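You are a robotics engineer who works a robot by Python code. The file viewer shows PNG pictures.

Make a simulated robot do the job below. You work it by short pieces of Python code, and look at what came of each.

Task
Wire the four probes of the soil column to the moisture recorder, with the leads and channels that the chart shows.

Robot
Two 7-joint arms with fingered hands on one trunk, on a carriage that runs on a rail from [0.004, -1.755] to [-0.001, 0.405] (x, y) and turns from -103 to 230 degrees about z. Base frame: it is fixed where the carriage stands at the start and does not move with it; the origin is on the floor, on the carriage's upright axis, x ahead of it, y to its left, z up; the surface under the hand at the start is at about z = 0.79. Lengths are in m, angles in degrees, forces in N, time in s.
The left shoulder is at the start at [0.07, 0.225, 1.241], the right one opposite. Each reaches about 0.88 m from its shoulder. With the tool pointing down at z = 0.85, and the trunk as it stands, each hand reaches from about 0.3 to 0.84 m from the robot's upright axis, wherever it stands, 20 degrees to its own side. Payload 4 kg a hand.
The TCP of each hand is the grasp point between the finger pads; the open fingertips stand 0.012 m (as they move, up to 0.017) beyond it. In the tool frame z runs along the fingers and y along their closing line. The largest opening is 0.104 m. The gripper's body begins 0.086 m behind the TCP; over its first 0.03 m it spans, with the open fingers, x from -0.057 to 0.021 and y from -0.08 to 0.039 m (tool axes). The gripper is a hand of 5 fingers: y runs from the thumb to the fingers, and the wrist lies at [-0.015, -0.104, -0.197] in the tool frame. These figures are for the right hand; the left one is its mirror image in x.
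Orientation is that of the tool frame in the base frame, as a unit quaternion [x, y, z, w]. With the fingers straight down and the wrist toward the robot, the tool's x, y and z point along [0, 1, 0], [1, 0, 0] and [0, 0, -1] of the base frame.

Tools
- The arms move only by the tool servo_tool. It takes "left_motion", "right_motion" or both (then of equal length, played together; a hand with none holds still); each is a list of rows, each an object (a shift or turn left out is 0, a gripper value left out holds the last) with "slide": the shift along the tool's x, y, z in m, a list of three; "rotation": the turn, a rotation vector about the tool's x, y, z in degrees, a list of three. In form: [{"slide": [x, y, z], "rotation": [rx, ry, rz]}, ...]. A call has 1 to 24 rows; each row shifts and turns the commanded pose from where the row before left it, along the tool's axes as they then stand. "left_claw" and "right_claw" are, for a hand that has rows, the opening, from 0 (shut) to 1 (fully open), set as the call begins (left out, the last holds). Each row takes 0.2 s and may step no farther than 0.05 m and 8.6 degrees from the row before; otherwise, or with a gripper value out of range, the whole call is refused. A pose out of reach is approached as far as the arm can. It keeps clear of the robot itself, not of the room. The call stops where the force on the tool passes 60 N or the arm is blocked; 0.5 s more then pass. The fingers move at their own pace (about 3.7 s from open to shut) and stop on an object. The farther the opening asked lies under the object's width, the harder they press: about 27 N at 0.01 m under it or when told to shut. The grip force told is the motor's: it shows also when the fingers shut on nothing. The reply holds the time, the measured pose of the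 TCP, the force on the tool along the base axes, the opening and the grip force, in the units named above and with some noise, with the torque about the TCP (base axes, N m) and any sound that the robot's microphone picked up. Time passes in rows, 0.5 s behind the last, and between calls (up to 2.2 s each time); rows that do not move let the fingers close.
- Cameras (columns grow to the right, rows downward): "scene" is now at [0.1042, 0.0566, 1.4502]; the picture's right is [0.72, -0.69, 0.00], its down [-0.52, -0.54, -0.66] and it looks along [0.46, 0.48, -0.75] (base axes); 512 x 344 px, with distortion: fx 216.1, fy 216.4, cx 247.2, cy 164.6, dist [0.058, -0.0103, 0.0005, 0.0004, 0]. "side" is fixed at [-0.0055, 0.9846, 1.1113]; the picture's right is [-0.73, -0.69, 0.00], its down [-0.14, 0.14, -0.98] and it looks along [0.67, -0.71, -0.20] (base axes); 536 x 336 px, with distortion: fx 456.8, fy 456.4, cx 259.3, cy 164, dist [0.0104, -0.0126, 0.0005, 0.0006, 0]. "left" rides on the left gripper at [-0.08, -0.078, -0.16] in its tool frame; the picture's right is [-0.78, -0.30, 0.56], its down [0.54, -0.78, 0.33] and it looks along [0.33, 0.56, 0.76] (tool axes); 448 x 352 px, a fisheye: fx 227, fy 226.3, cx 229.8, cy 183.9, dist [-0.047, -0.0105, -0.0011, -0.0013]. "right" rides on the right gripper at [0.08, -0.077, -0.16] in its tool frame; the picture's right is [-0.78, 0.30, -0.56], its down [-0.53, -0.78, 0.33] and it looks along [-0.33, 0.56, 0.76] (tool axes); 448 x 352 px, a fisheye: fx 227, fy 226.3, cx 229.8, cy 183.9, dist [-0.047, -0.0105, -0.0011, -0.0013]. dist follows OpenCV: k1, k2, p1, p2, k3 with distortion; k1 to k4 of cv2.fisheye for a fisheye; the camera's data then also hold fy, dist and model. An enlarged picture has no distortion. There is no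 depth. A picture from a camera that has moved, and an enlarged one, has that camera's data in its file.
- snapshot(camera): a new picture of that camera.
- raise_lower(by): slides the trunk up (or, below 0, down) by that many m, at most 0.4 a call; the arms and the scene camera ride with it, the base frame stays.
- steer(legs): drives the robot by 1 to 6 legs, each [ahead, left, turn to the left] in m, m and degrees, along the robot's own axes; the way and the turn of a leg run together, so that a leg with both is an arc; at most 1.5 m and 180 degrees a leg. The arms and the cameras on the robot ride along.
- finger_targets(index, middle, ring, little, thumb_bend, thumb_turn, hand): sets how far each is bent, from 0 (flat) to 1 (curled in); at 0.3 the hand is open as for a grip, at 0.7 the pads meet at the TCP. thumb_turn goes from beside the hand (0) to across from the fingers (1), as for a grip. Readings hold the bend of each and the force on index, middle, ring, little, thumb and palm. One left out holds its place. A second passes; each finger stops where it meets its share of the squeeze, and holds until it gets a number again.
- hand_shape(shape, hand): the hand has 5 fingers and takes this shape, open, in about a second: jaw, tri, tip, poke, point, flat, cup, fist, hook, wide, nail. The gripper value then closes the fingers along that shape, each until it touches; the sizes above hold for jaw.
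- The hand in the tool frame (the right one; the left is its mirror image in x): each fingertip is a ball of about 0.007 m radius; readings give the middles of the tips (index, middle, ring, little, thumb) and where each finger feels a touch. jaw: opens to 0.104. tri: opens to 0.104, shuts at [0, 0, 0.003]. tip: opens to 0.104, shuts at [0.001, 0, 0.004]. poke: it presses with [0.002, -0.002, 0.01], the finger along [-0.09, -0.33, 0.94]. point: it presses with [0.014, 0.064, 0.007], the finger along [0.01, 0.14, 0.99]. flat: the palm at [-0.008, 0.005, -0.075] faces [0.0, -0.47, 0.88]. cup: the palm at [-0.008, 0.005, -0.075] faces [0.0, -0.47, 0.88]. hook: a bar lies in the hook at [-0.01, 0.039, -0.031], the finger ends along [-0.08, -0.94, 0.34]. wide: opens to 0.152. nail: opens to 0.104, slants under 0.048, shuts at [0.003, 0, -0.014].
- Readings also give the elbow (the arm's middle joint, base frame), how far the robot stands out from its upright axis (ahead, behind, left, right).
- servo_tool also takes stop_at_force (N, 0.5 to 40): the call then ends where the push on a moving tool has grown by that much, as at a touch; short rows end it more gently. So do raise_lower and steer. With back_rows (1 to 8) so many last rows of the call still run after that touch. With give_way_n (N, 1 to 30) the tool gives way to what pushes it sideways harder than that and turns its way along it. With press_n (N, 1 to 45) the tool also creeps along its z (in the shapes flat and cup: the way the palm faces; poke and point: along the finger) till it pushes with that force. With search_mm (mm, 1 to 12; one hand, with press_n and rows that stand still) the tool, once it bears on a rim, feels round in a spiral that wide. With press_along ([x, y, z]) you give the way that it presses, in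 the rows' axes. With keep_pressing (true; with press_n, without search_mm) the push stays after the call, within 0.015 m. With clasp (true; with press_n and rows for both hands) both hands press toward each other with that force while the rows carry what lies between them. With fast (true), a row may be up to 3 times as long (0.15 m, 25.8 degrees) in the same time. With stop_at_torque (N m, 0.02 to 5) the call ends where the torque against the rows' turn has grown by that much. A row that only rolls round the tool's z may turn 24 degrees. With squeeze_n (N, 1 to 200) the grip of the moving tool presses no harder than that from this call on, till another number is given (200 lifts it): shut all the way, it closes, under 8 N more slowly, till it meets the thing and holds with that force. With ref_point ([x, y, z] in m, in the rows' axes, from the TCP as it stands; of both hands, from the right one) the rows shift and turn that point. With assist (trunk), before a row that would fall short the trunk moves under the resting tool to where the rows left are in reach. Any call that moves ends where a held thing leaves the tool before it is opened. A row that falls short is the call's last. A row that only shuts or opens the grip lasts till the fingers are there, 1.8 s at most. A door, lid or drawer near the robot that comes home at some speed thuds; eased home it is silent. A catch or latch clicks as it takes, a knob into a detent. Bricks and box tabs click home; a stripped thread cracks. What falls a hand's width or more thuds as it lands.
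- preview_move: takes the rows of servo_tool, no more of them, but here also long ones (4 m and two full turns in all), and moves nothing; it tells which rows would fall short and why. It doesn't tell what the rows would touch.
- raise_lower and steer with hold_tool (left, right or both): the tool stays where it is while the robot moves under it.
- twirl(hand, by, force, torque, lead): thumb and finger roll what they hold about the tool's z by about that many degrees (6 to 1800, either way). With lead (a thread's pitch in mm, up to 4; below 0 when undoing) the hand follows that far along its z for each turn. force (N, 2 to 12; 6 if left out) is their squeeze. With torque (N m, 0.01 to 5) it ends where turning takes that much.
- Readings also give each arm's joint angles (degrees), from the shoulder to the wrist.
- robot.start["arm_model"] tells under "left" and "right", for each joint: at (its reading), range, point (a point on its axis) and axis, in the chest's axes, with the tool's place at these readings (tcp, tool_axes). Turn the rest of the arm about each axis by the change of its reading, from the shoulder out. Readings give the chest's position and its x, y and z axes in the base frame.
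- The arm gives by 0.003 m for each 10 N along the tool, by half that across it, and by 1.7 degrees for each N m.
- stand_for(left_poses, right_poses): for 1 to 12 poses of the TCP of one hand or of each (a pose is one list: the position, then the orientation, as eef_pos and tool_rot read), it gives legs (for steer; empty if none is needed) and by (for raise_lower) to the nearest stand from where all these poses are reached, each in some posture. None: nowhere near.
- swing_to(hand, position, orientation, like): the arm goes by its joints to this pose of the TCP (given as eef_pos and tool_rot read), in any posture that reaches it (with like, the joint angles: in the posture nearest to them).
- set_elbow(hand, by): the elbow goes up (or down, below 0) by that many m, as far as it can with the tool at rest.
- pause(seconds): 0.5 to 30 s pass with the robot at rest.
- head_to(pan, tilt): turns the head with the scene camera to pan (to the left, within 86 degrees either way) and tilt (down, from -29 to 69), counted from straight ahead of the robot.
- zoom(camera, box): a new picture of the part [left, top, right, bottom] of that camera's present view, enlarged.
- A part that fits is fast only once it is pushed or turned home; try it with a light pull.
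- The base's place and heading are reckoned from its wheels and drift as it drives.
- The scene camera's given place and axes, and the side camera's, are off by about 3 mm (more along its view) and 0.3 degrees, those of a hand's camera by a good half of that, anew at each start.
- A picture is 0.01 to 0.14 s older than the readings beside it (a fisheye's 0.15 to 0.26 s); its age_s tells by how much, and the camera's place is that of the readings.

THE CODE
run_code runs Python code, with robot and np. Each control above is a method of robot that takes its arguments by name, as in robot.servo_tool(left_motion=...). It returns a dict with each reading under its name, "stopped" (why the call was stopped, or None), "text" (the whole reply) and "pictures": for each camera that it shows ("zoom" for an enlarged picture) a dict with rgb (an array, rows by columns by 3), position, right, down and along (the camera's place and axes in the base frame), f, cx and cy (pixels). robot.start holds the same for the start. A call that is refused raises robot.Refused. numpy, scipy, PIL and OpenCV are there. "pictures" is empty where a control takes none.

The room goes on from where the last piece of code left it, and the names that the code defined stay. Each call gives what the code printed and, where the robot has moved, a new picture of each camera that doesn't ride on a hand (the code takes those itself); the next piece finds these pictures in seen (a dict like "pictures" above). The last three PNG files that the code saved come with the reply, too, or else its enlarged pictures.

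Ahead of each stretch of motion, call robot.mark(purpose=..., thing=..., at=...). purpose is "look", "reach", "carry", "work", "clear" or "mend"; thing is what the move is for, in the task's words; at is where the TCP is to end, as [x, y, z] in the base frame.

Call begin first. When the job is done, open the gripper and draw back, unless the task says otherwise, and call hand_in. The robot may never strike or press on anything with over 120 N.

Request:
begin()

```text
The code runs in /workdir/runs/start0.
clock: 0.0
left_eef_pos: [0.351, 0.5143, 1.1029]
left_tool_rot: [0.707, 0.707, 0.0, 0.001]
left_ft_force: [-0.4, 0.0, -0.1]
left_wrist_torque: [0.0, 0.0, 0.04]
left_gripper_width: 0.1039
left_finger_force: 0.0
left_shape: jaw
left_bend: [0.3, 0.3, 0.3, 0.3, 0.3, 0.97]
left_finger forces: [0.0, 0.1, 0.0, 0.0, 0.1, 0.0]
left_fingertips: [[-0.0056, 0.0587, 0.0027], [0.0113, 0.0585, 0.0038], [0.0279, 0.0596, -0.0004], [0.0428, 0.0571, -0.0187], [0.0, -0.0584, 0.0013]]
left_joint angles: [-33.5, 59.6, 67.5, 121.6, 78.9, -90.5, 3.1]
left_elbow: [-0.0095, 0.527, 1.1064]
right_eef_pos: [0.5504, 0.0801, 1.1605]
right_tool_rot: [0.707, 0.707, 0.0, 0.0]
right_ft_force: [0.1, 1.4, -0.3]
right_wrist_torque: [0.02, -0.02, 0.02]
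right_gripper_width: 0.1036
right_finger_force: 0.0
right_shape: jaw
right_bend: [0.3, 0.3, 0.3, 0.3, 0.3, 0.97]
right_finger forces: [0.0, 0.1, 0.1, 0.0, 0.0, 0.1]
right_fingertips: [[0.0057, 0.0585, 0.0035], [-0.011, 0.059, 0.0037], [-0.0284, 0.0592, 0.0002], [-0.0432, 0.058, -0.0182], [0.0007, -0.0587, 0.0026]]
right_joint angles: [108.2, 7.7, -91.0, 91.7, -108.7, 87.1, -95.4]
right_elbow: [0.3933, -0.2527, 1.3435]
trunk travel left (down, up): [-0.736, 0.204]
robot x, y, heading: [0.0007, 0.0014, -0.1]
stands out: [0.626, 0.228, 0.626, 1.975]
chest position: [-0.0002, -0.0002, 1.2405]
chest axes: [[1.0, 0.0, 0.0], [0.0, 1.0, 0.0], [0.0, 0.0, 1.0]]
head pan, tilt: [46.2, 48.6]
at 0 s; pictures: scene, side
```

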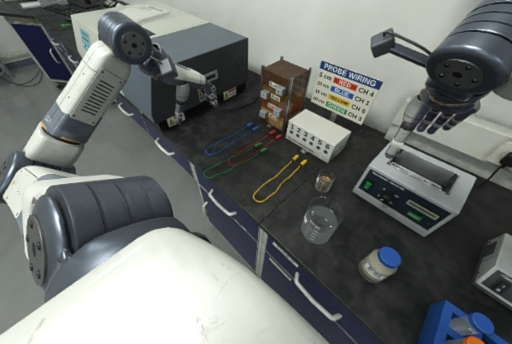

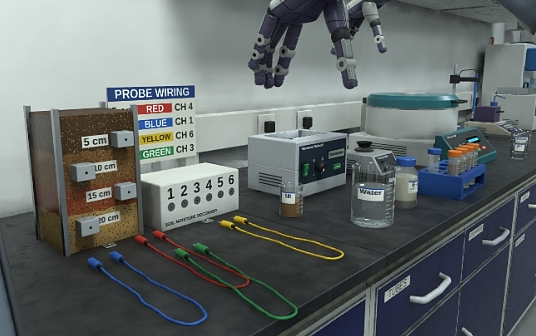

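```python
from PIL import Image
import cv2, json
def save(p,name):
    Image.fromarray(p['rgb'] if isinstance(p,dict) else p).save(name)
print(robot.start.keys())
print(robot.start['arm_model'])
z1=robot.zoom(camera='scene',box=[300,50,390,130])['pictures']['zoom']
z2=robot.zoom(camera='scene',box=[195,105,325,215])['pictures']['zoom']
z3=robot.zoom(camera='side',box=[10,80,260,260])['pictures']['zoom']
for z in (z1,z2,z3): print({k:(v if k!='rgb' else v.shape) for k,v in z.items()})
print({k:(v if k!='rgb' else v.shape) for k,v in robot.start['pictures']['scene'].items()})
```

```text
dict_keys(['stopped', 'text', 'clock', 'left_eef_pos', 'left_tool_rot', 'left_ft_force', 'left_wrist_torque', 'left_gripper_width', 'left_finger_force', 'left_shape', 'left_bend', 'left_finger forces', 'left_fingertips', 'left_joint angles', 'left_elbow', 'right_eef_pos', 'right_tool_rot', 'right_ft_force', 'right_wrist_torque', 'right_gripper_width', 'right_finger_force', 'right_shape', 'right_bend', 'right_finger forces', 'right_fingertips', 'right_joint angles', 'right_elbow', 'trunk travel left (down, up)', 'robot x, y, heading', 'stands out', 'chest position', 'chest axes', 'head pan, tilt', 'pictures', 'arm_model'])
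{'left': {'at': [-33.51, 59.63, 67.54, 121.64, 78.88, -90.48, 3.13], 'range': [[-66.0, 170.0], [-23.0, 147.0], [-147.0, 147.0], [2.0, 144.0], [-164.0, 164.0], [-115.0, 115.0], [-172.0, 172.0]], 'point': [[0.07, 0.155, 0.0], [0.07, 0.225, 0.0], [0.0415, 0.313, -0.043], [-0.0098, 0.5277, -0.1343], [0.0746, 0.5417, -0.0745], [0.247, 0.5298, 0.0577], [0.2801, 0.5298, 0.0138]], 'axis': [[0.0, -1.0, 0.0], [0.8338, 0.0, -0.5521], [0.2792, -0.8627, 0.4216], [0.5885, -0.1932, -0.7851], [-0.7924, 0.0547, -0.6075], [-0.0438, -0.9985, -0.0328], [-0.6018, 0.0002, 0.7987]], 'slides': [False, False, False, False, False, False, False], 'tcp': [0.3514, 0.5147, -0.1395], 'tool_axes': [[0.0002, 1.0, -0.0001], [1.0, -0.0002, 0.0], [0.0, -0.0001, -1.0]]}, 'right': {'at': [108.19, 7.69, -91.0, 91.66, -108.71, 87.13, -95.35], 'range': [[-66.0, 170.0], [-23.0, 147.0], [-147.0, 147.0], [2.0, 144.0], [-164.0, 164.0], [-115.0, 115.0], [-172.0, 172.0]], 'point': [[0.07, -0.155, 0.0], [0.07, -0.225, 0.0], [0.166, -0.2386, 0.0316], [0.3927, -0.2507, 0.1057], [0.4224, -0.1509, 0.1136], [0.4453, 0.0654, 0.1171], [0.4783, 0.0654, 0.0732]], 'axis': [[0.0, -1.0, 0.0], [0.3122, 0.0, -0.95], [0.9415, -0.1338, 0.3094], [-0.31, 0.0173, 0.9506], [0.1052, 0.9943, 0.0162], [-0.7955, 0.0939, -0.5986], [0.6013, -0.0003, -0.799]], 'slides': [False, False, False, False, False, False, False], 'tcp': [0.5496, 0.0804, -0.0802], 'tool_axes': [[0.0007, 1.0, 0.0001], [1.0, -0.0007, -0.0007], [-0.0007, 0.0001, -1.0]]}}
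{'position': array([0.1042, 0.0566, 1.4502]), 'right': array([ 0.7223, -0.6916,  0.    ]), 'down': array([-0.5191, -0.5422, -0.6608]), 'along': array([ 0.4569,  0.4773, -0.7506]), 'f': 949.6, 'cx': -164.3, 'cy': 494.1, 'age_s': 0.043, 'rgb': (346, 512, 3)}
{'position': array([0.1042, 0.0566, 1.4502]), 'right': array([ 0.7223, -0.6916,  0.    ]), 'down': array([-0.5191, -0.5422, -0.6608]), 'along': array([ 0.4569,  0.4773, -0.7506]), 'f': 682.2, 'cx': 216.2, 'cy': 187.1, 'age_s': 0.043, 'rgb': (346, 512, 3)}
{'position': array([-0.0055,  0.9846,  1.1113]), 'right': array([-0.7258, -0.6879,  0.    ]), 'down': array([-0.1352,  0.1426, -0.9805]), 'along': array([ 0.6745, -0.7116, -0.1965]), 'f': 841.8, 'cx': 496.7, 'cy': 154.8, 'age_s': 0.03, 'rgb': (332, 536, 3)}
{'position': array([0.1042, 0.0566, 1.4502]), 'right': array([ 0.7223, -0.6916,  0.    ]), 'down': array([-0.5191, -0.5422, -0.6608]), 'along': array([ 0.4569,  0.4773, -0.7506]), 'f': 216.1, 'cx': 247.2, 'cy': 164.6, 'fy': 216.4, 'dist': array([ 0.058 , -0.0103,  0.0005,  0.0004,  0.    ]), 'model': 'radial', 'age_s': 0.043, 'rgb': (344, 512, 3)}
at 0 s; pictures: 002_zoom.png, 003_zoom.png, 004_zoom.png
```

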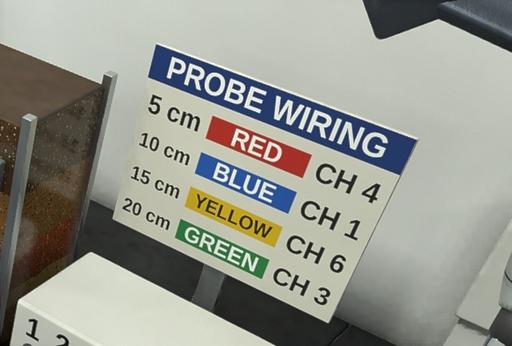

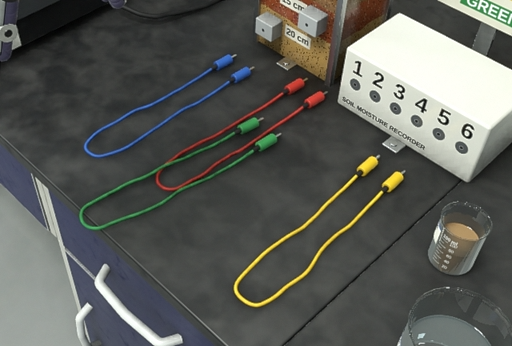

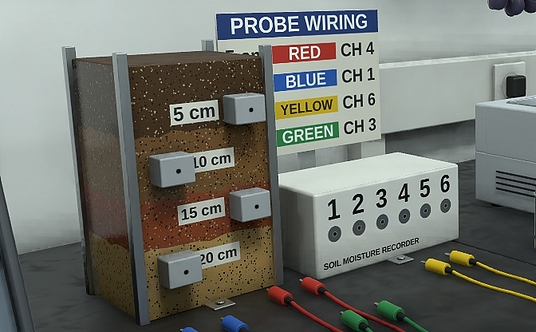

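```python
Z={}
def zoom(name,cam,box,scale=2):
    p=robot.zoom(camera=cam,box=box)['pictures']['zoom']; Z[name]=p
    im=Image.fromarray(p['rgb']); im=im.resize((im.width*scale,im.height*scale),Image.LANCZOS); im.save(name+'.png'); return p
zoom('sc_plugs','scene',[238,112,292,156])
zoom('sc_rec','scene',[280,112,342,172])
zoom('sc_col','scene',[250,66,312,130])
```

```text
at 0 s; pictures: sc_plugs.png, sc_rec.png, sc_col.png
```

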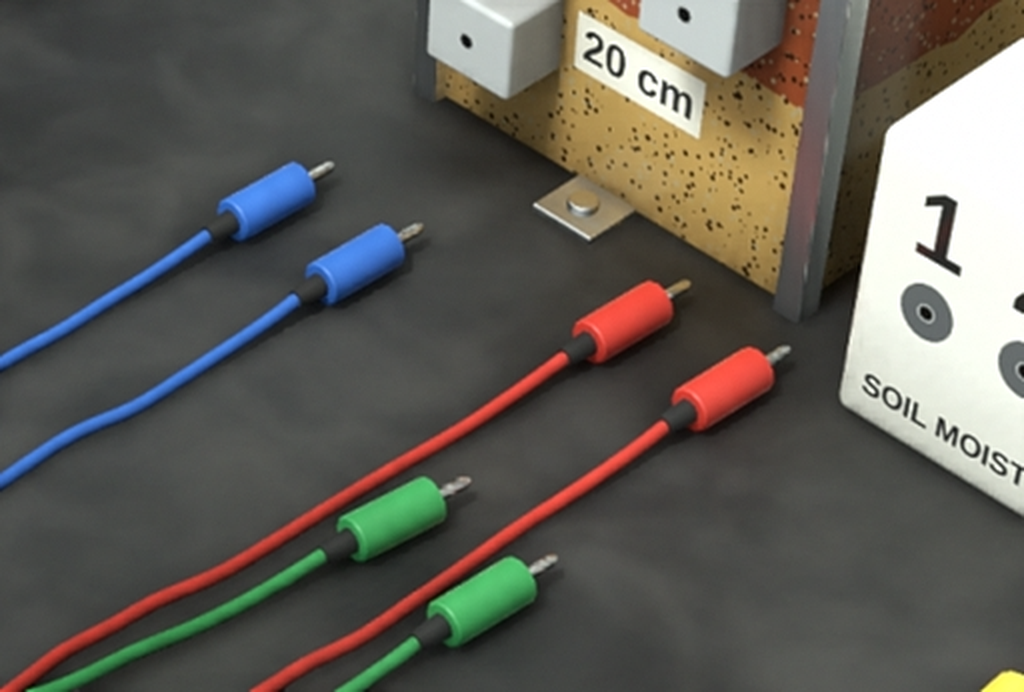

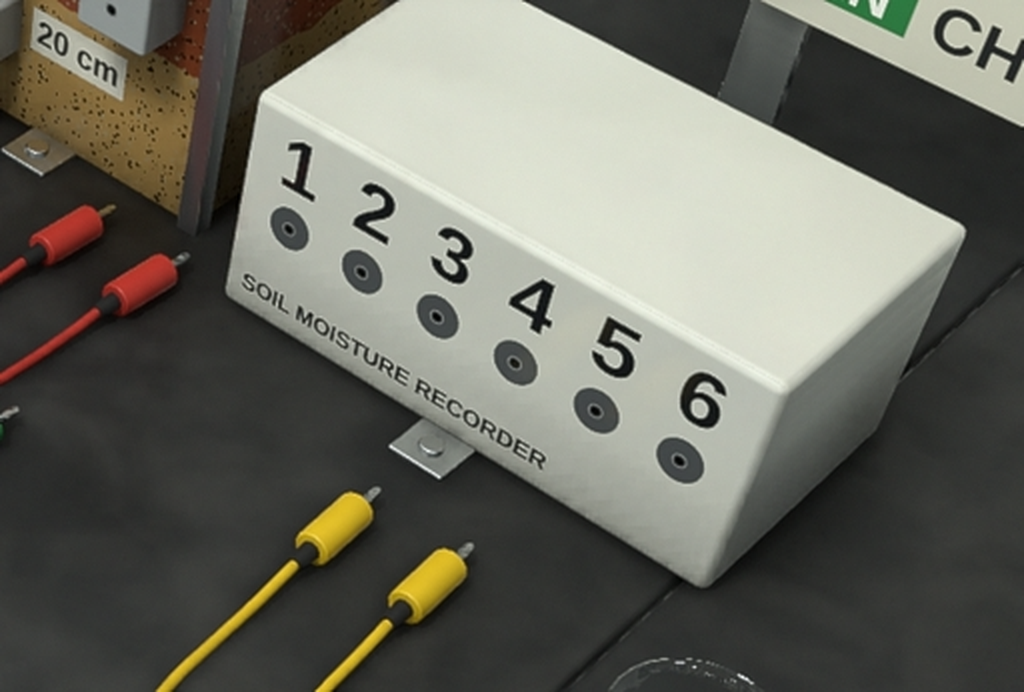

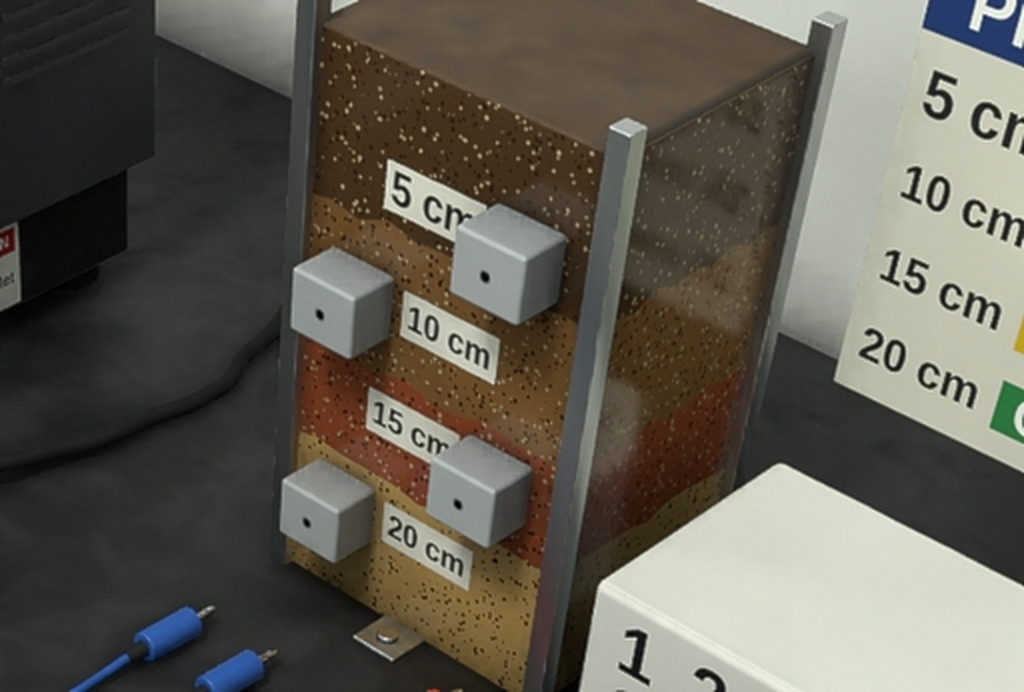

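```python
zoom('sd_plugs','side',[80,205,250,285])
zoom('sd_rec','side',[150,170,255,235])
zoom('sd_col','side',[50,120,160,250])
```

```text
at 0 s; pictures: sd_plugs.png, sd_rec.png, sd_col.png
```

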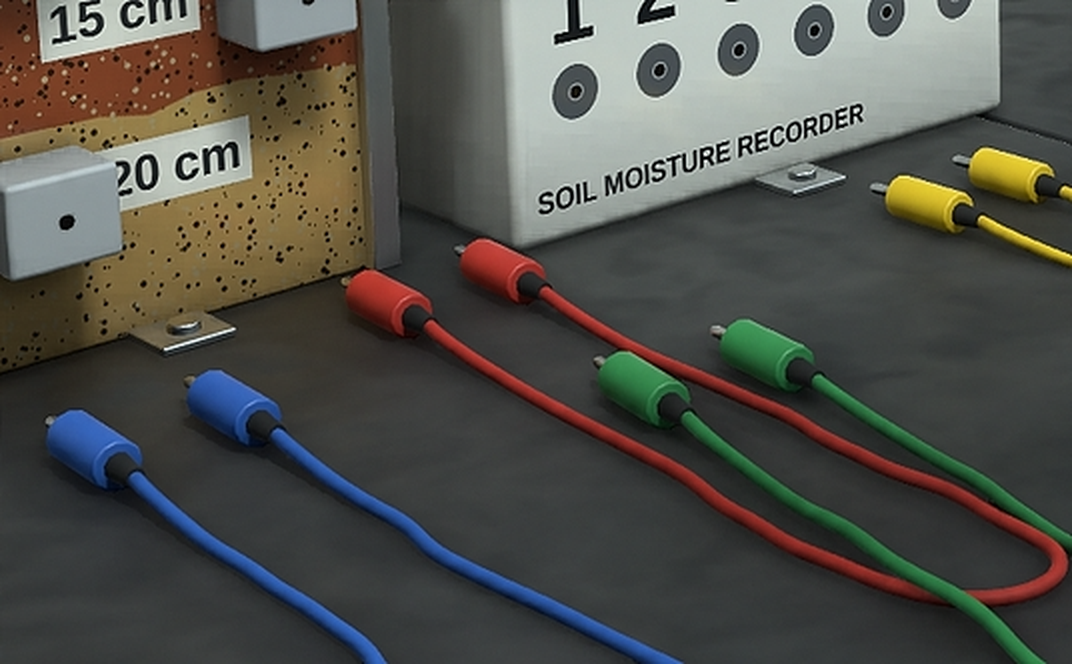

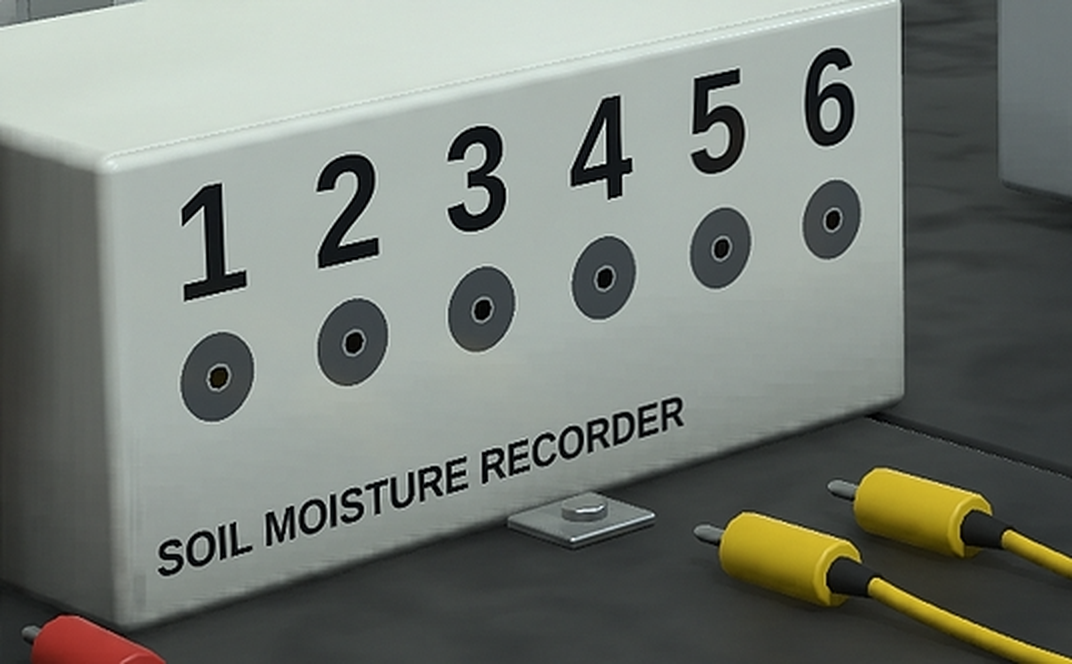

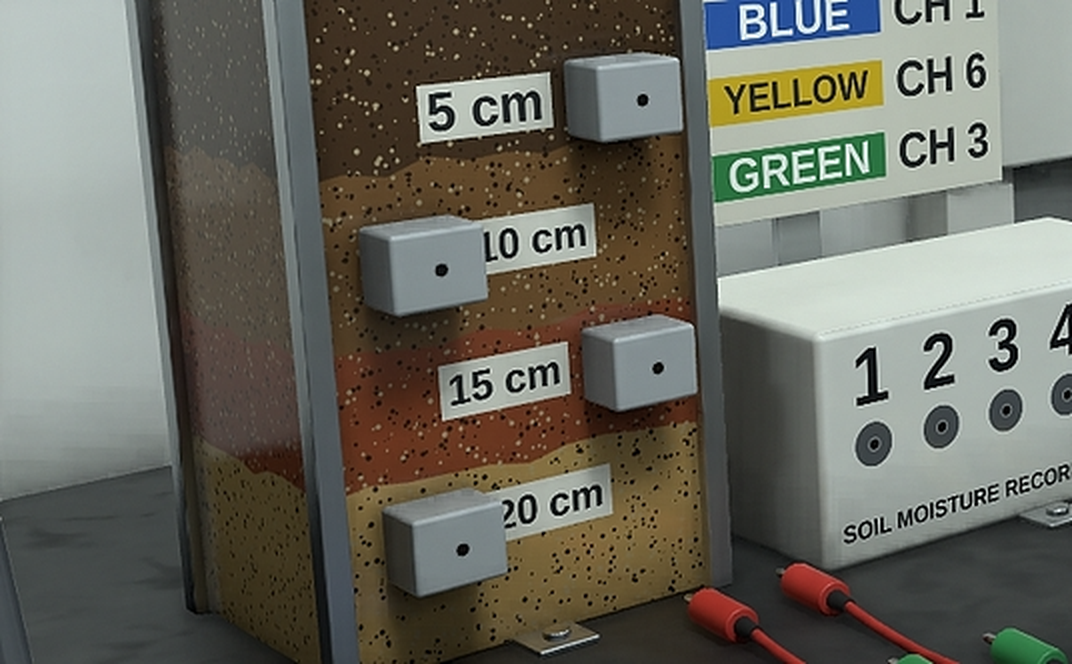

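```python
from scipy.spatial.transform import Rotation as Rot
from scipy.optimize import least_squares
np.set_printoptions(precision=4,suppress=True,linewidth=160)
def ray(p,u,v,s=1):
    u=(u+0.5)/s-0.5; v=(v+0.5)/s-0.5
    if 'dist' in p:
        K=np.array([[p['f'],0,p['cx']],[0,p['fy'],p['cy']],[0,0,1.]])
        pt=np.array([[[u,v]]],float)
        if p['model']=='radial': x,y=cv2.undistortPoints(pt,K,np.array(p['dist']))[0,0]
        else: x,y=cv2.fisheye.undistortPoints(pt,K,np.array(p['dist']))[0,0]
    else:
        x=(u-p['cx'])/p['f']; y=(v-p['cy'])/p['f']
    d=x*np.array(p['right'])+y*np.array(p['down'])+np.array(p['along'])
    return np.array(p['position']),d/np.linalg.norm(d)
def proj(p,X,s=1):
    X=np.atleast_2d(X)-np.array(p['position'])
    M=np.array([p['right'],p['down'],p['along']]); c=X@M.T
    if 'dist' in p:
        K=np.array([[p['f'],0,p['cx']],[0,p['fy'],p['cy']],[0,0,1.]])
        if p['model']=='radial': uv=cv2.projectPoints(c.reshape(-1,1,3),np.zeros(3),np.zeros(3),K,np.array(p['dist']))[0][:,0]
        else: uv=cv2.fisheye.projectPoints(c.reshape(-1,1,3),np.zeros(3),np.zeros(3),K,np.array(p['dist']))[0][:,0]
    else: uv=np.stack([c[:,0]/c[:,2]*p['f']+p['cx'],c[:,1]/c[:,2]*p['f']+p['cy']],1)
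    return (uv+0.5)*s-0.5
def tri(rays):
    A=np.zeros((3,3));b=np.zeros(3)
    for o,d in rays:
        P=np.eye(3)-np.outer(d,d);A+=P;b+=P@o
    X=np.linalg.solve(A,b)
    return X,[ (np.eye(3)-np.outer(d,d))@(o-X) for o,d in rays]
def onz(r,z):
    o,d=r; return o+d*(z-o[2])/d[2]
obs={
'ch1':(('sc_rec',289,229),('sd_rec',218,377)),
'ch2':(('sc_rec',362,272),('sd_rec',353.5,342)),
'ch3':(('sc_rec',437,317),('sd_rec',482.5,309)),
'ch4':(('sc_rec',515,363),('sd_rec',604.5,278)),
'ch5':(('sc_rec',596,410.5),('sd_rec',721.5,248)),
'ch6':(('sc_rec',679.5,460.5),('sd_rec',832.5,219.5)),
'p5':(('sc_col',484.5,276),('sd_col',642.5,99.5)),
'p10':(('sc_col',319.5,314),('sd_col',441,270)),
'p15':(('sc_col',457.5,503.5),('sd_col',657.5,368)),
'p20':(('sc_col',306,522),('sd_col',462,549)),
'boltc':(('sc_plugs',583,201),('sd_plugs',183,324)),
'boltr':(('sc_rec',431,444),('sd_rec',584,507)),
'b1':(('sc_plugs',268,201),('sd_plugs',92,447)),
'b2':(('sc_plugs',357,263),('sd_plugs',233,406)),
'r1':(('sc_plugs',624,320),('sd_plugs',388,301)),
'r2':(('sc_plugs',725,387),('sd_plugs',502,270)),
'g1':(('sc_plugs',392,517),('sd_plugs',643,387)),
'g2':(('sc_plugs',483,600),('sd_plugs',766,354)),
'y1':(('sc_rec',336,527),('sd_rec',789,558)),
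'y2':(('sc_rec',429,585),('sd_rec',922,511)),
}
P={}
for k,o in obs.items():
    X,res=tri([ray(Z[n],u,v,2) for n,u,v in o]); P[k]=X; print(k,X,res[0]*1000)
for h in ('left','right'):
    p=robot.snapshot(camera=h)['pictures'][h]; Z[h+'0']=p
    Image.fromarray(p['rgb']).resize((896,704),Image.LANCZOS).save(h+'0.png'); print({k:v for k,v in p.items() if k!='rgb'})
```

```text
ch1 [0.7478 0.4516 0.8382] [-1.0468 -0.696  -1.5436]
ch2 [0.748  0.4175 0.8383] [-1.0661 -0.6905 -1.5224]
ch3 [0.7479 0.3834 0.8384] [-1.1206 -0.7075 -1.5501]
ch4 [0.7481 0.3495 0.8384] [-1.1223 -0.691  -1.5053]
ch5 [0.7481 0.3155 0.8385] [-1.0941 -0.6572 -1.4239]
ch6 [0.7482 0.2816 0.8385] [-1.165  -0.6837 -1.4714]
p5 [0.7473 0.5467 0.9884] [-0.7217 -0.7483 -1.7902]
p10 [0.7473 0.6268 0.9381] [-0.7609 -0.7501 -1.7823]
p15 [0.7475 0.5467 0.8882] [-0.9375 -0.7473 -1.7169]
p20 [0.7471 0.6268 0.8382] [-1.0313 -0.7962 -1.8168]
boltc [0.7609 0.5867 0.7927] [-0.9573 -0.6634 -1.4856]
boltr [0.7362 0.3666 0.7932] [-1.1126 -0.638  -1.3661]
b1 [0.6893 0.6517 0.7953] [-1.181  -0.798  -1.7722]
b2 [0.6875 0.6116 0.7954] [-1.0618 -0.6912 -1.5257]
r1 [0.7255 0.5384 0.7958] [-1.1076 -0.7135 -1.5705]
r2 [0.7245 0.4984 0.7955] [-1.0086 -0.6282 -1.3743]
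g1 [0.6157 0.5262 0.796 ] [-1.0569 -0.5848 -1.2416]
g2 [0.6104 0.4863 0.7958] [-1.0553 -0.5621 -1.181 ]
y1 [0.6747 0.3635 0.7956] [-1.0508 -0.5589 -1.1737]
y2 [0.6762 0.3236 0.7957] [-1.1843 -0.6151 -1.2808]
{'position': array([0.2731, 0.4347, 1.2621]), 'right': array([-0.2971, -0.7754, -0.5572]), 'down': array([-0.7759,  0.5362, -0.3324]), 'along': array([ 0.5565,  0.3336, -0.7609]), 'f': 227.0, 'cx': 229.8, 'cy': 183.9, 'fy': 226.3, 'dist': array([-0.047 , -0.0105, -0.0011, -0.0013]), 'model': 'fisheye', 'age_s': 0.209}
{'position': array([0.4722, 0.1606, 1.32  ]), 'right': array([ 0.2974, -0.7761,  0.5561]), 'down': array([-0.777 , -0.5352, -0.3314]), 'along': array([ 0.5548, -0.3336, -0.7623]), 'f': 227.0, 'cx': 229.8, 'cy': 183.9, 'fy': 226.3, 'dist': array([-0.047 , -0.0105, -0.0011, -0.0013]), 'model': 'fisheye', 'age_s': 0.186}
at 0 s; pictures: left0.png, right0.png
```

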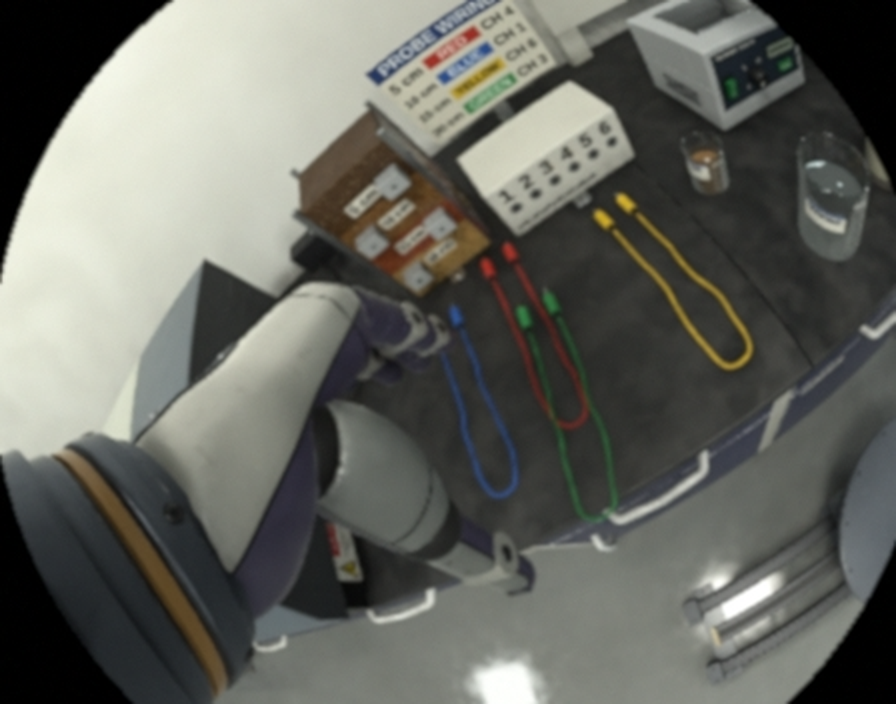

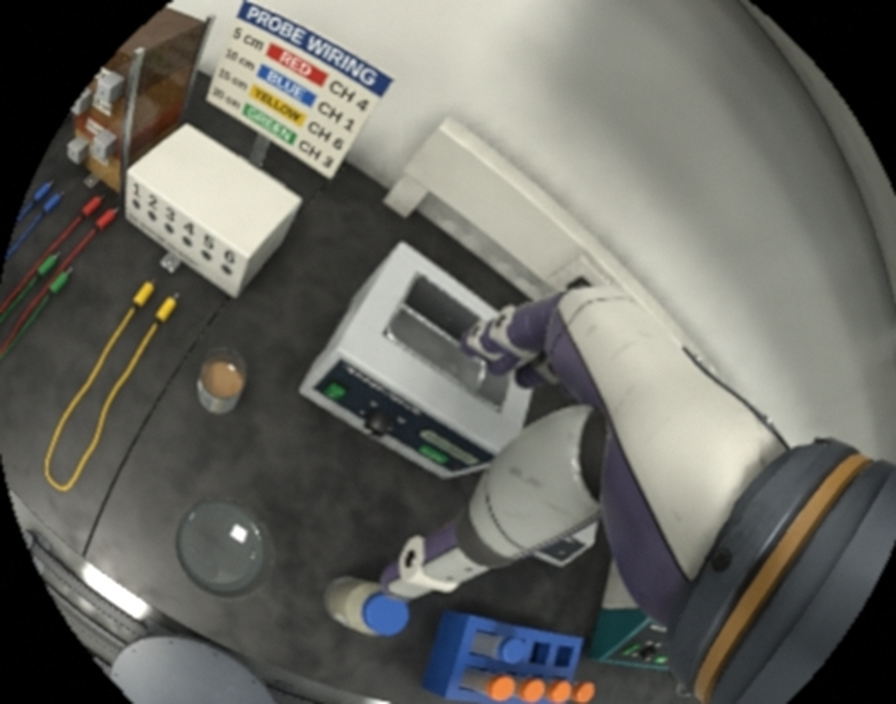

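```python
def ortho(p,z,x0,x1,y0,y1,res=0.0005,grid=0.05):
    xs=np.arange(x1,x0,-res); ys=np.arange(y1,y0,-res)
    XX,YY=np.meshgrid(xs,ys,indexing='ij')
    uv=proj(p,np.stack([XX.ravel(),YY.ravel(),np.full(XX.size,z)],1)).reshape(XX.shape+(2,)).astype(np.float32)
    im=cv2.remap(p['rgb'],uv[...,0],uv[...,1],cv2.INTER_CUBIC).copy()
    for x in np.arange(np.ceil(x0/grid)*grid,x1,grid):
        r=int(round((x1-x)/res)); cv2.line(im,(0,r),(im.shape[1],r),(120,160,160),1); cv2.putText(im,'%.2f'%x,(2,r-2),0,0.45,(255,255,255),1)
    for y in np.arange(np.ceil(y0/grid)*grid,y1,grid):
        c=int(round((y1-y)/res)); cv2.line(im,(c,0),(c,im.shape[0]),(120,160,160),1); cv2.putText(im,'%.2f'%y,(c+2,im.shape[0]-4),0,0.45,(255,255,255),1)
    return im
save(ortho(z2,0.787,0.32,0.80,0.2,0.75),'top.png')
zoom('sd_hand','side',[235,0,385,100])
zoom('sc_hand','scene',[130,30,240,130])
```

```text
at 0 s; pictures: top.png, sd_hand.png, sc_hand.png
```

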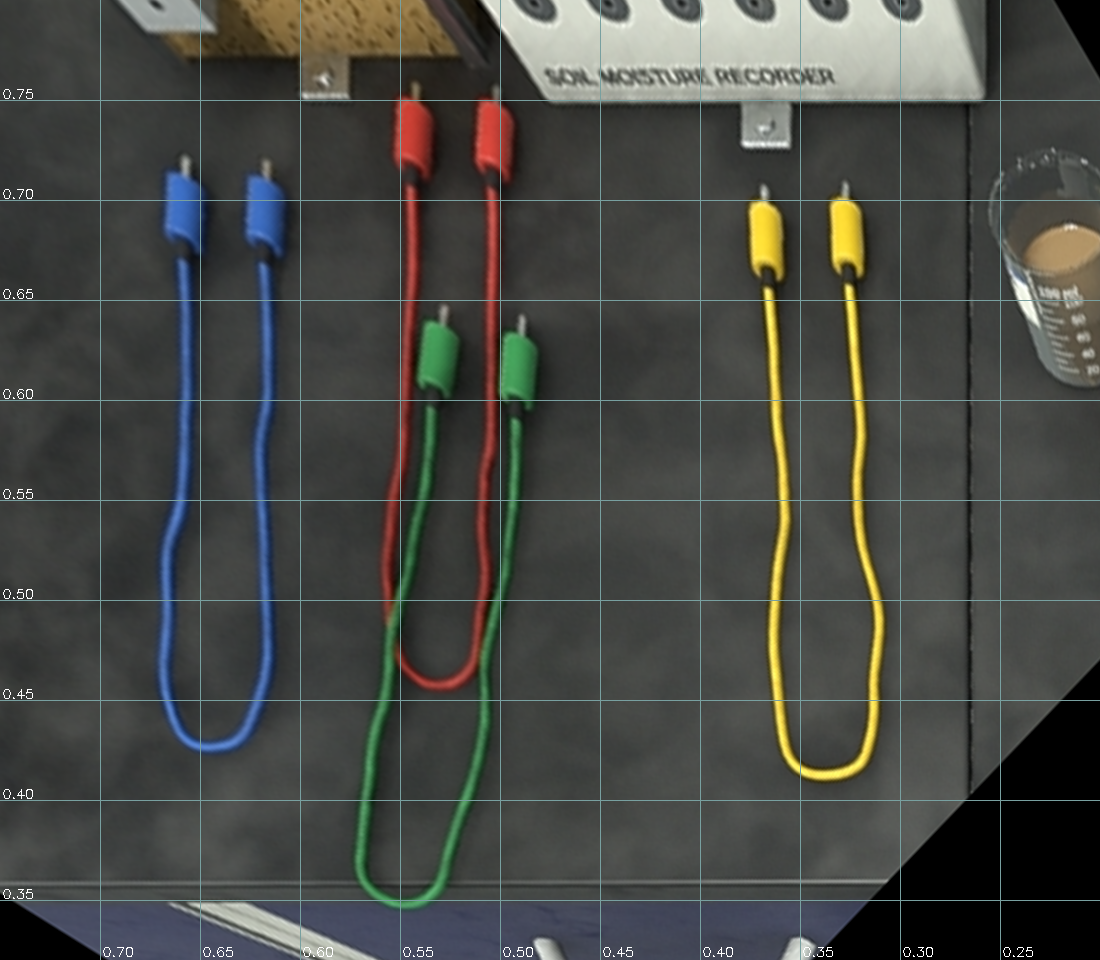

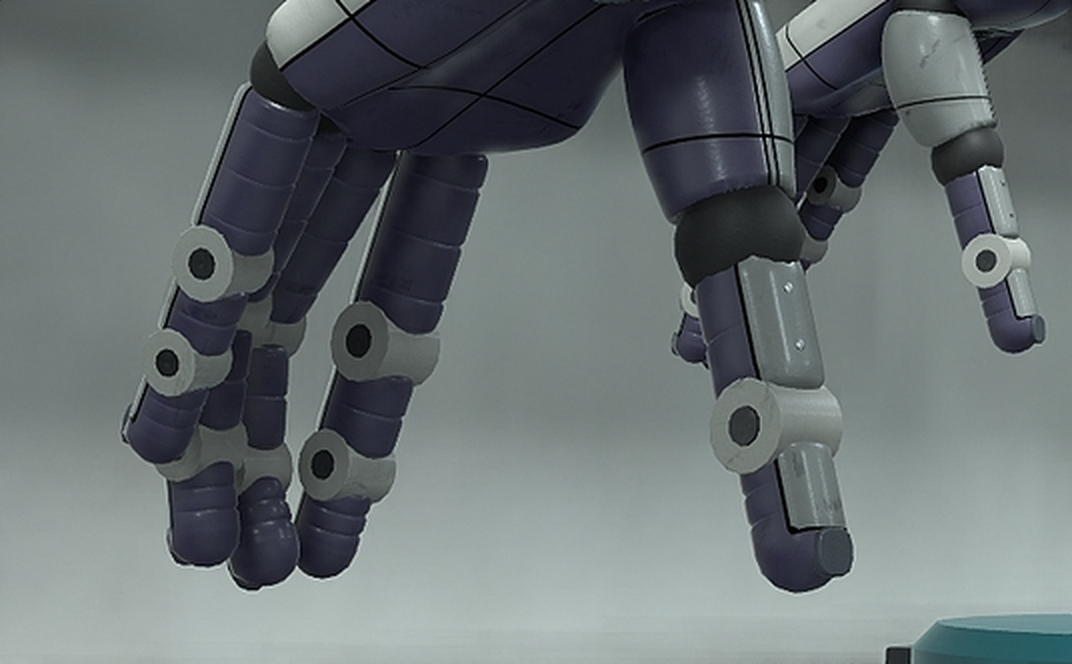

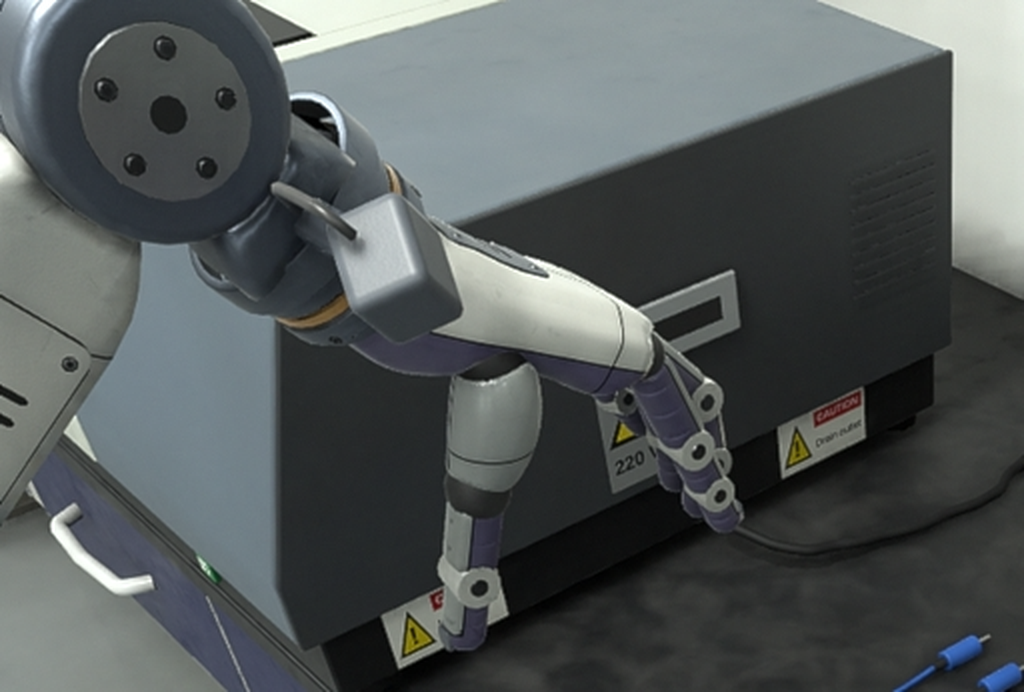

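```python
def zoom_at(name,cam,X,half,scale=2,write=True,snap=None):
    s=snap or robot.snapshot(camera=cam)['pictures'][cam]
    u,v=proj(s,X)[0]; H,W=s['rgb'].shape[:2]
    hh=half*H/W
    box=[int(round(max(0,u-half))),int(round(max(0,v-hh))),int(round(min(W,u+half))),int(round(min(H,v+hh)))]
    r=robot.zoom(camera=cam,box=box); p=r['pictures']['zoom']; Z[name]=p; p['cam']=cam
    if write:
        im=Image.fromarray(p['rgb']); im.resize((im.width*scale,im.height*scale),Image.LANCZOS).save(name+'.png')
    return p
p=zoom_at('l0_rec','left',P['ch3']*.5+P['ch4']*.5,40)
p=zoom_at('l0_col','left',P['p10']*.5+P['p15']*.5,40)
r=robot.snapshot(camera='left'); print(r.keys()); print(r['text'])
def cmask(rgb,c):
    hsv=cv2.cvtColor(rgb,cv2.COLOR_RGB2HSV).astype(int); h,s,v=hsv[...,0],hsv[...,1],hsv[...,2]
    if c=='b': m=(h>100)&(h<120)&(s>110)&(v>55)
    if c=='g': m=(h>55)&(h<85)&(s>100)&(v>45)
    if c=='r': m=((h<6)|(h>172))&(s>130)&(v>60)
    if c=='y': m=(h>19)&(h<32)&(s>150)&(v>75)
    return m.astype(np.uint8)
def axis_of(yaw,pitch=0):
    y,p=np.radians([yaw,pitch]); return np.array([np.cos(y)*np.cos(p),np.sin(y)*np.cos(p),np.sin(p)])
def ring(c,a,r,n=40):
    u=np.cross(a,[0,0,1.]);u/=np.linalg.norm(u);w=np.cross(a,u);t=np.linspace(0,2*np.pi,n,endpoint=False)
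    return c+r*(np.outer(np.cos(t),u)+np.outer(np.sin(t),w))
def body_blob(p,c,X,s=3):
    rgb=cv2.resize(p['rgb'],None,fx=s,fy=s,interpolation=cv2.INTER_CUBIC)
    m=cmask(rgb,c); d=(X-p['position'])@p['along']; k=int(0.008*p['f']/d*s)|1
    m=cv2.morphologyEx(m,cv2.MORPH_CLOSE,np.ones((5,5),np.uint8))
    mo=cv2.morphologyEx(m,cv2.MORPH_OPEN,cv2.getStructuringElement(cv2.MORPH_ELLIPSE,(k//2|1,k//2|1)))
    n,lab,st,cen=cv2.connectedComponentsWithStats(mo); uv=proj(p,X,s)[0]
    i=1+np.argmin(np.linalg.norm(cen[1:]-uv,axis=1)+1e4*(st[1:,4]<k*k))
    ys,xs=np.nonzero(lab==i); return (np.stack([xs,ys],1)+0.5)/s-0.5
D=np.stack([np.cos(np.linspace(0,2*np.pi,36,endpoint=False)),np.sin(np.linspace(0,2*np.pi,36,endpoint=False))])
for k,views in {'b1':('sc_plugs','sd_plugs'),'b2':('sc_plugs','sd_plugs'),'r1':('sc_plugs','sd_plugs'),'r2':('sc_plugs','sd_plugs'),'g1':('sc_plugs','sd_plugs'),'g2':('sc_plugs','sd_plugs'),'y1':('sc_rec','sd_rec'),'y2':('sc_rec','sd_rec')}.items():
    sup=[(body_blob(Z[v],k[0],P[k])@D).max(0) for v in views]
    def f(q):
        a=axis_of(q[3]); out=[]
        for j,(v,s_) in enumerate(zip(views,sup)):
            c=q[:3]+(1-2*j)*q[6]*np.array([-.54,-.35,-.77])
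            pts=np.vstack([ring(c+a*q[5]/2,a,q[4]),ring(c-a*q[5]/2,a,q[4])])
            out.append((proj(Z[v],pts)@D).max(0)-s_)
        return np.concatenate(out)
    s=least_squares(f,[*P[k],0,0.008,0.032,0.002],x_scale=[.001]*3+[2,.001,.001,.001],loss='soft_l1'); print(k,s.x,np.std(s.fun))
print('pin tips')
for a,b in [(('sc_plugs',470,481),('sd_plugs',595,358)),(('sc_plugs',556,558),('sd_plugs',711,329)),(('sc_rec',379,489),('sd_rec',696,531)),(('sc_rec',471,545),('sd_rec',829,486))]:
    print(tri([ray(Z[n],u,v,2) for n,u,v in (a,b)])[0])
print('relief ends')
for a,b in [(('sc_plugs',324,555),('sd_plugs',688,416)),(('sc_rec',297,563),('sd_rec',872,586))]:
    print(tri([ray(Z[n],u,v,2) for n,u,v in (a,b)])[0])
print('recorder corners')
for a,b in [(('sc_rec',226,294),('sd_rec',128,630)),(('sc_rec',706,588),('sd_rec',902,400)),(('sc_rec',262,97),('sd_rec',108,160))]:
    print(tri([ray(Z[n],u,v,2) for n,u,v in (a,b)])[0])
```

```text
dict_keys(['stopped', 'text', 'taken', 'pictures'])
taken
b1 [ 0.6895  0.6519  0.7956 -3.5456  0.0067  0.0269  0.0024] 1.4625326032077284
b2 [ 0.6877  0.6118  0.7958 -3.057   0.0067  0.0266  0.0023] 1.4750717103175561
r1 [ 0.7259  0.5385  0.7962 -5.9497  0.0067  0.0264  0.0024] 1.3705090721116042
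r2 [ 0.7252  0.4992  0.7962 -8.0493  0.0066  0.0266  0.0028] 1.4456990868581288
g1 [ 0.6161  0.5267  0.7962 -9.7456  0.0063  0.0272  0.0022] 1.4642349542336395
g2 [ 0.6114  0.4872  0.7959 -8.2804  0.0063  0.0265  0.0023] 1.4352278859352974
y1 [ 0.6757  0.3645  0.7962 -0.863  -0.0064  0.0241  0.0023] 1.4654192971341355
y2 [0.6773 0.3247 0.7963 0.6766 0.0065 0.0239 0.0023] 1.5820184148248064
pin tips
[0.643  0.5222 0.7955]
[0.6377 0.4844 0.7952]
[0.7018 0.3649 0.7953]
[0.7033 0.3252 0.7954]
relief ends
[0.5919 0.529  0.7953]
[0.6512 0.3624 0.795 ]
recorder corners
[0.749  0.4747 0.7903]
[0.7511 0.2574 0.7898]
[0.7489 0.4744 0.8868]
at 0 s; pictures: l0_rec.png, l0_col.png
```

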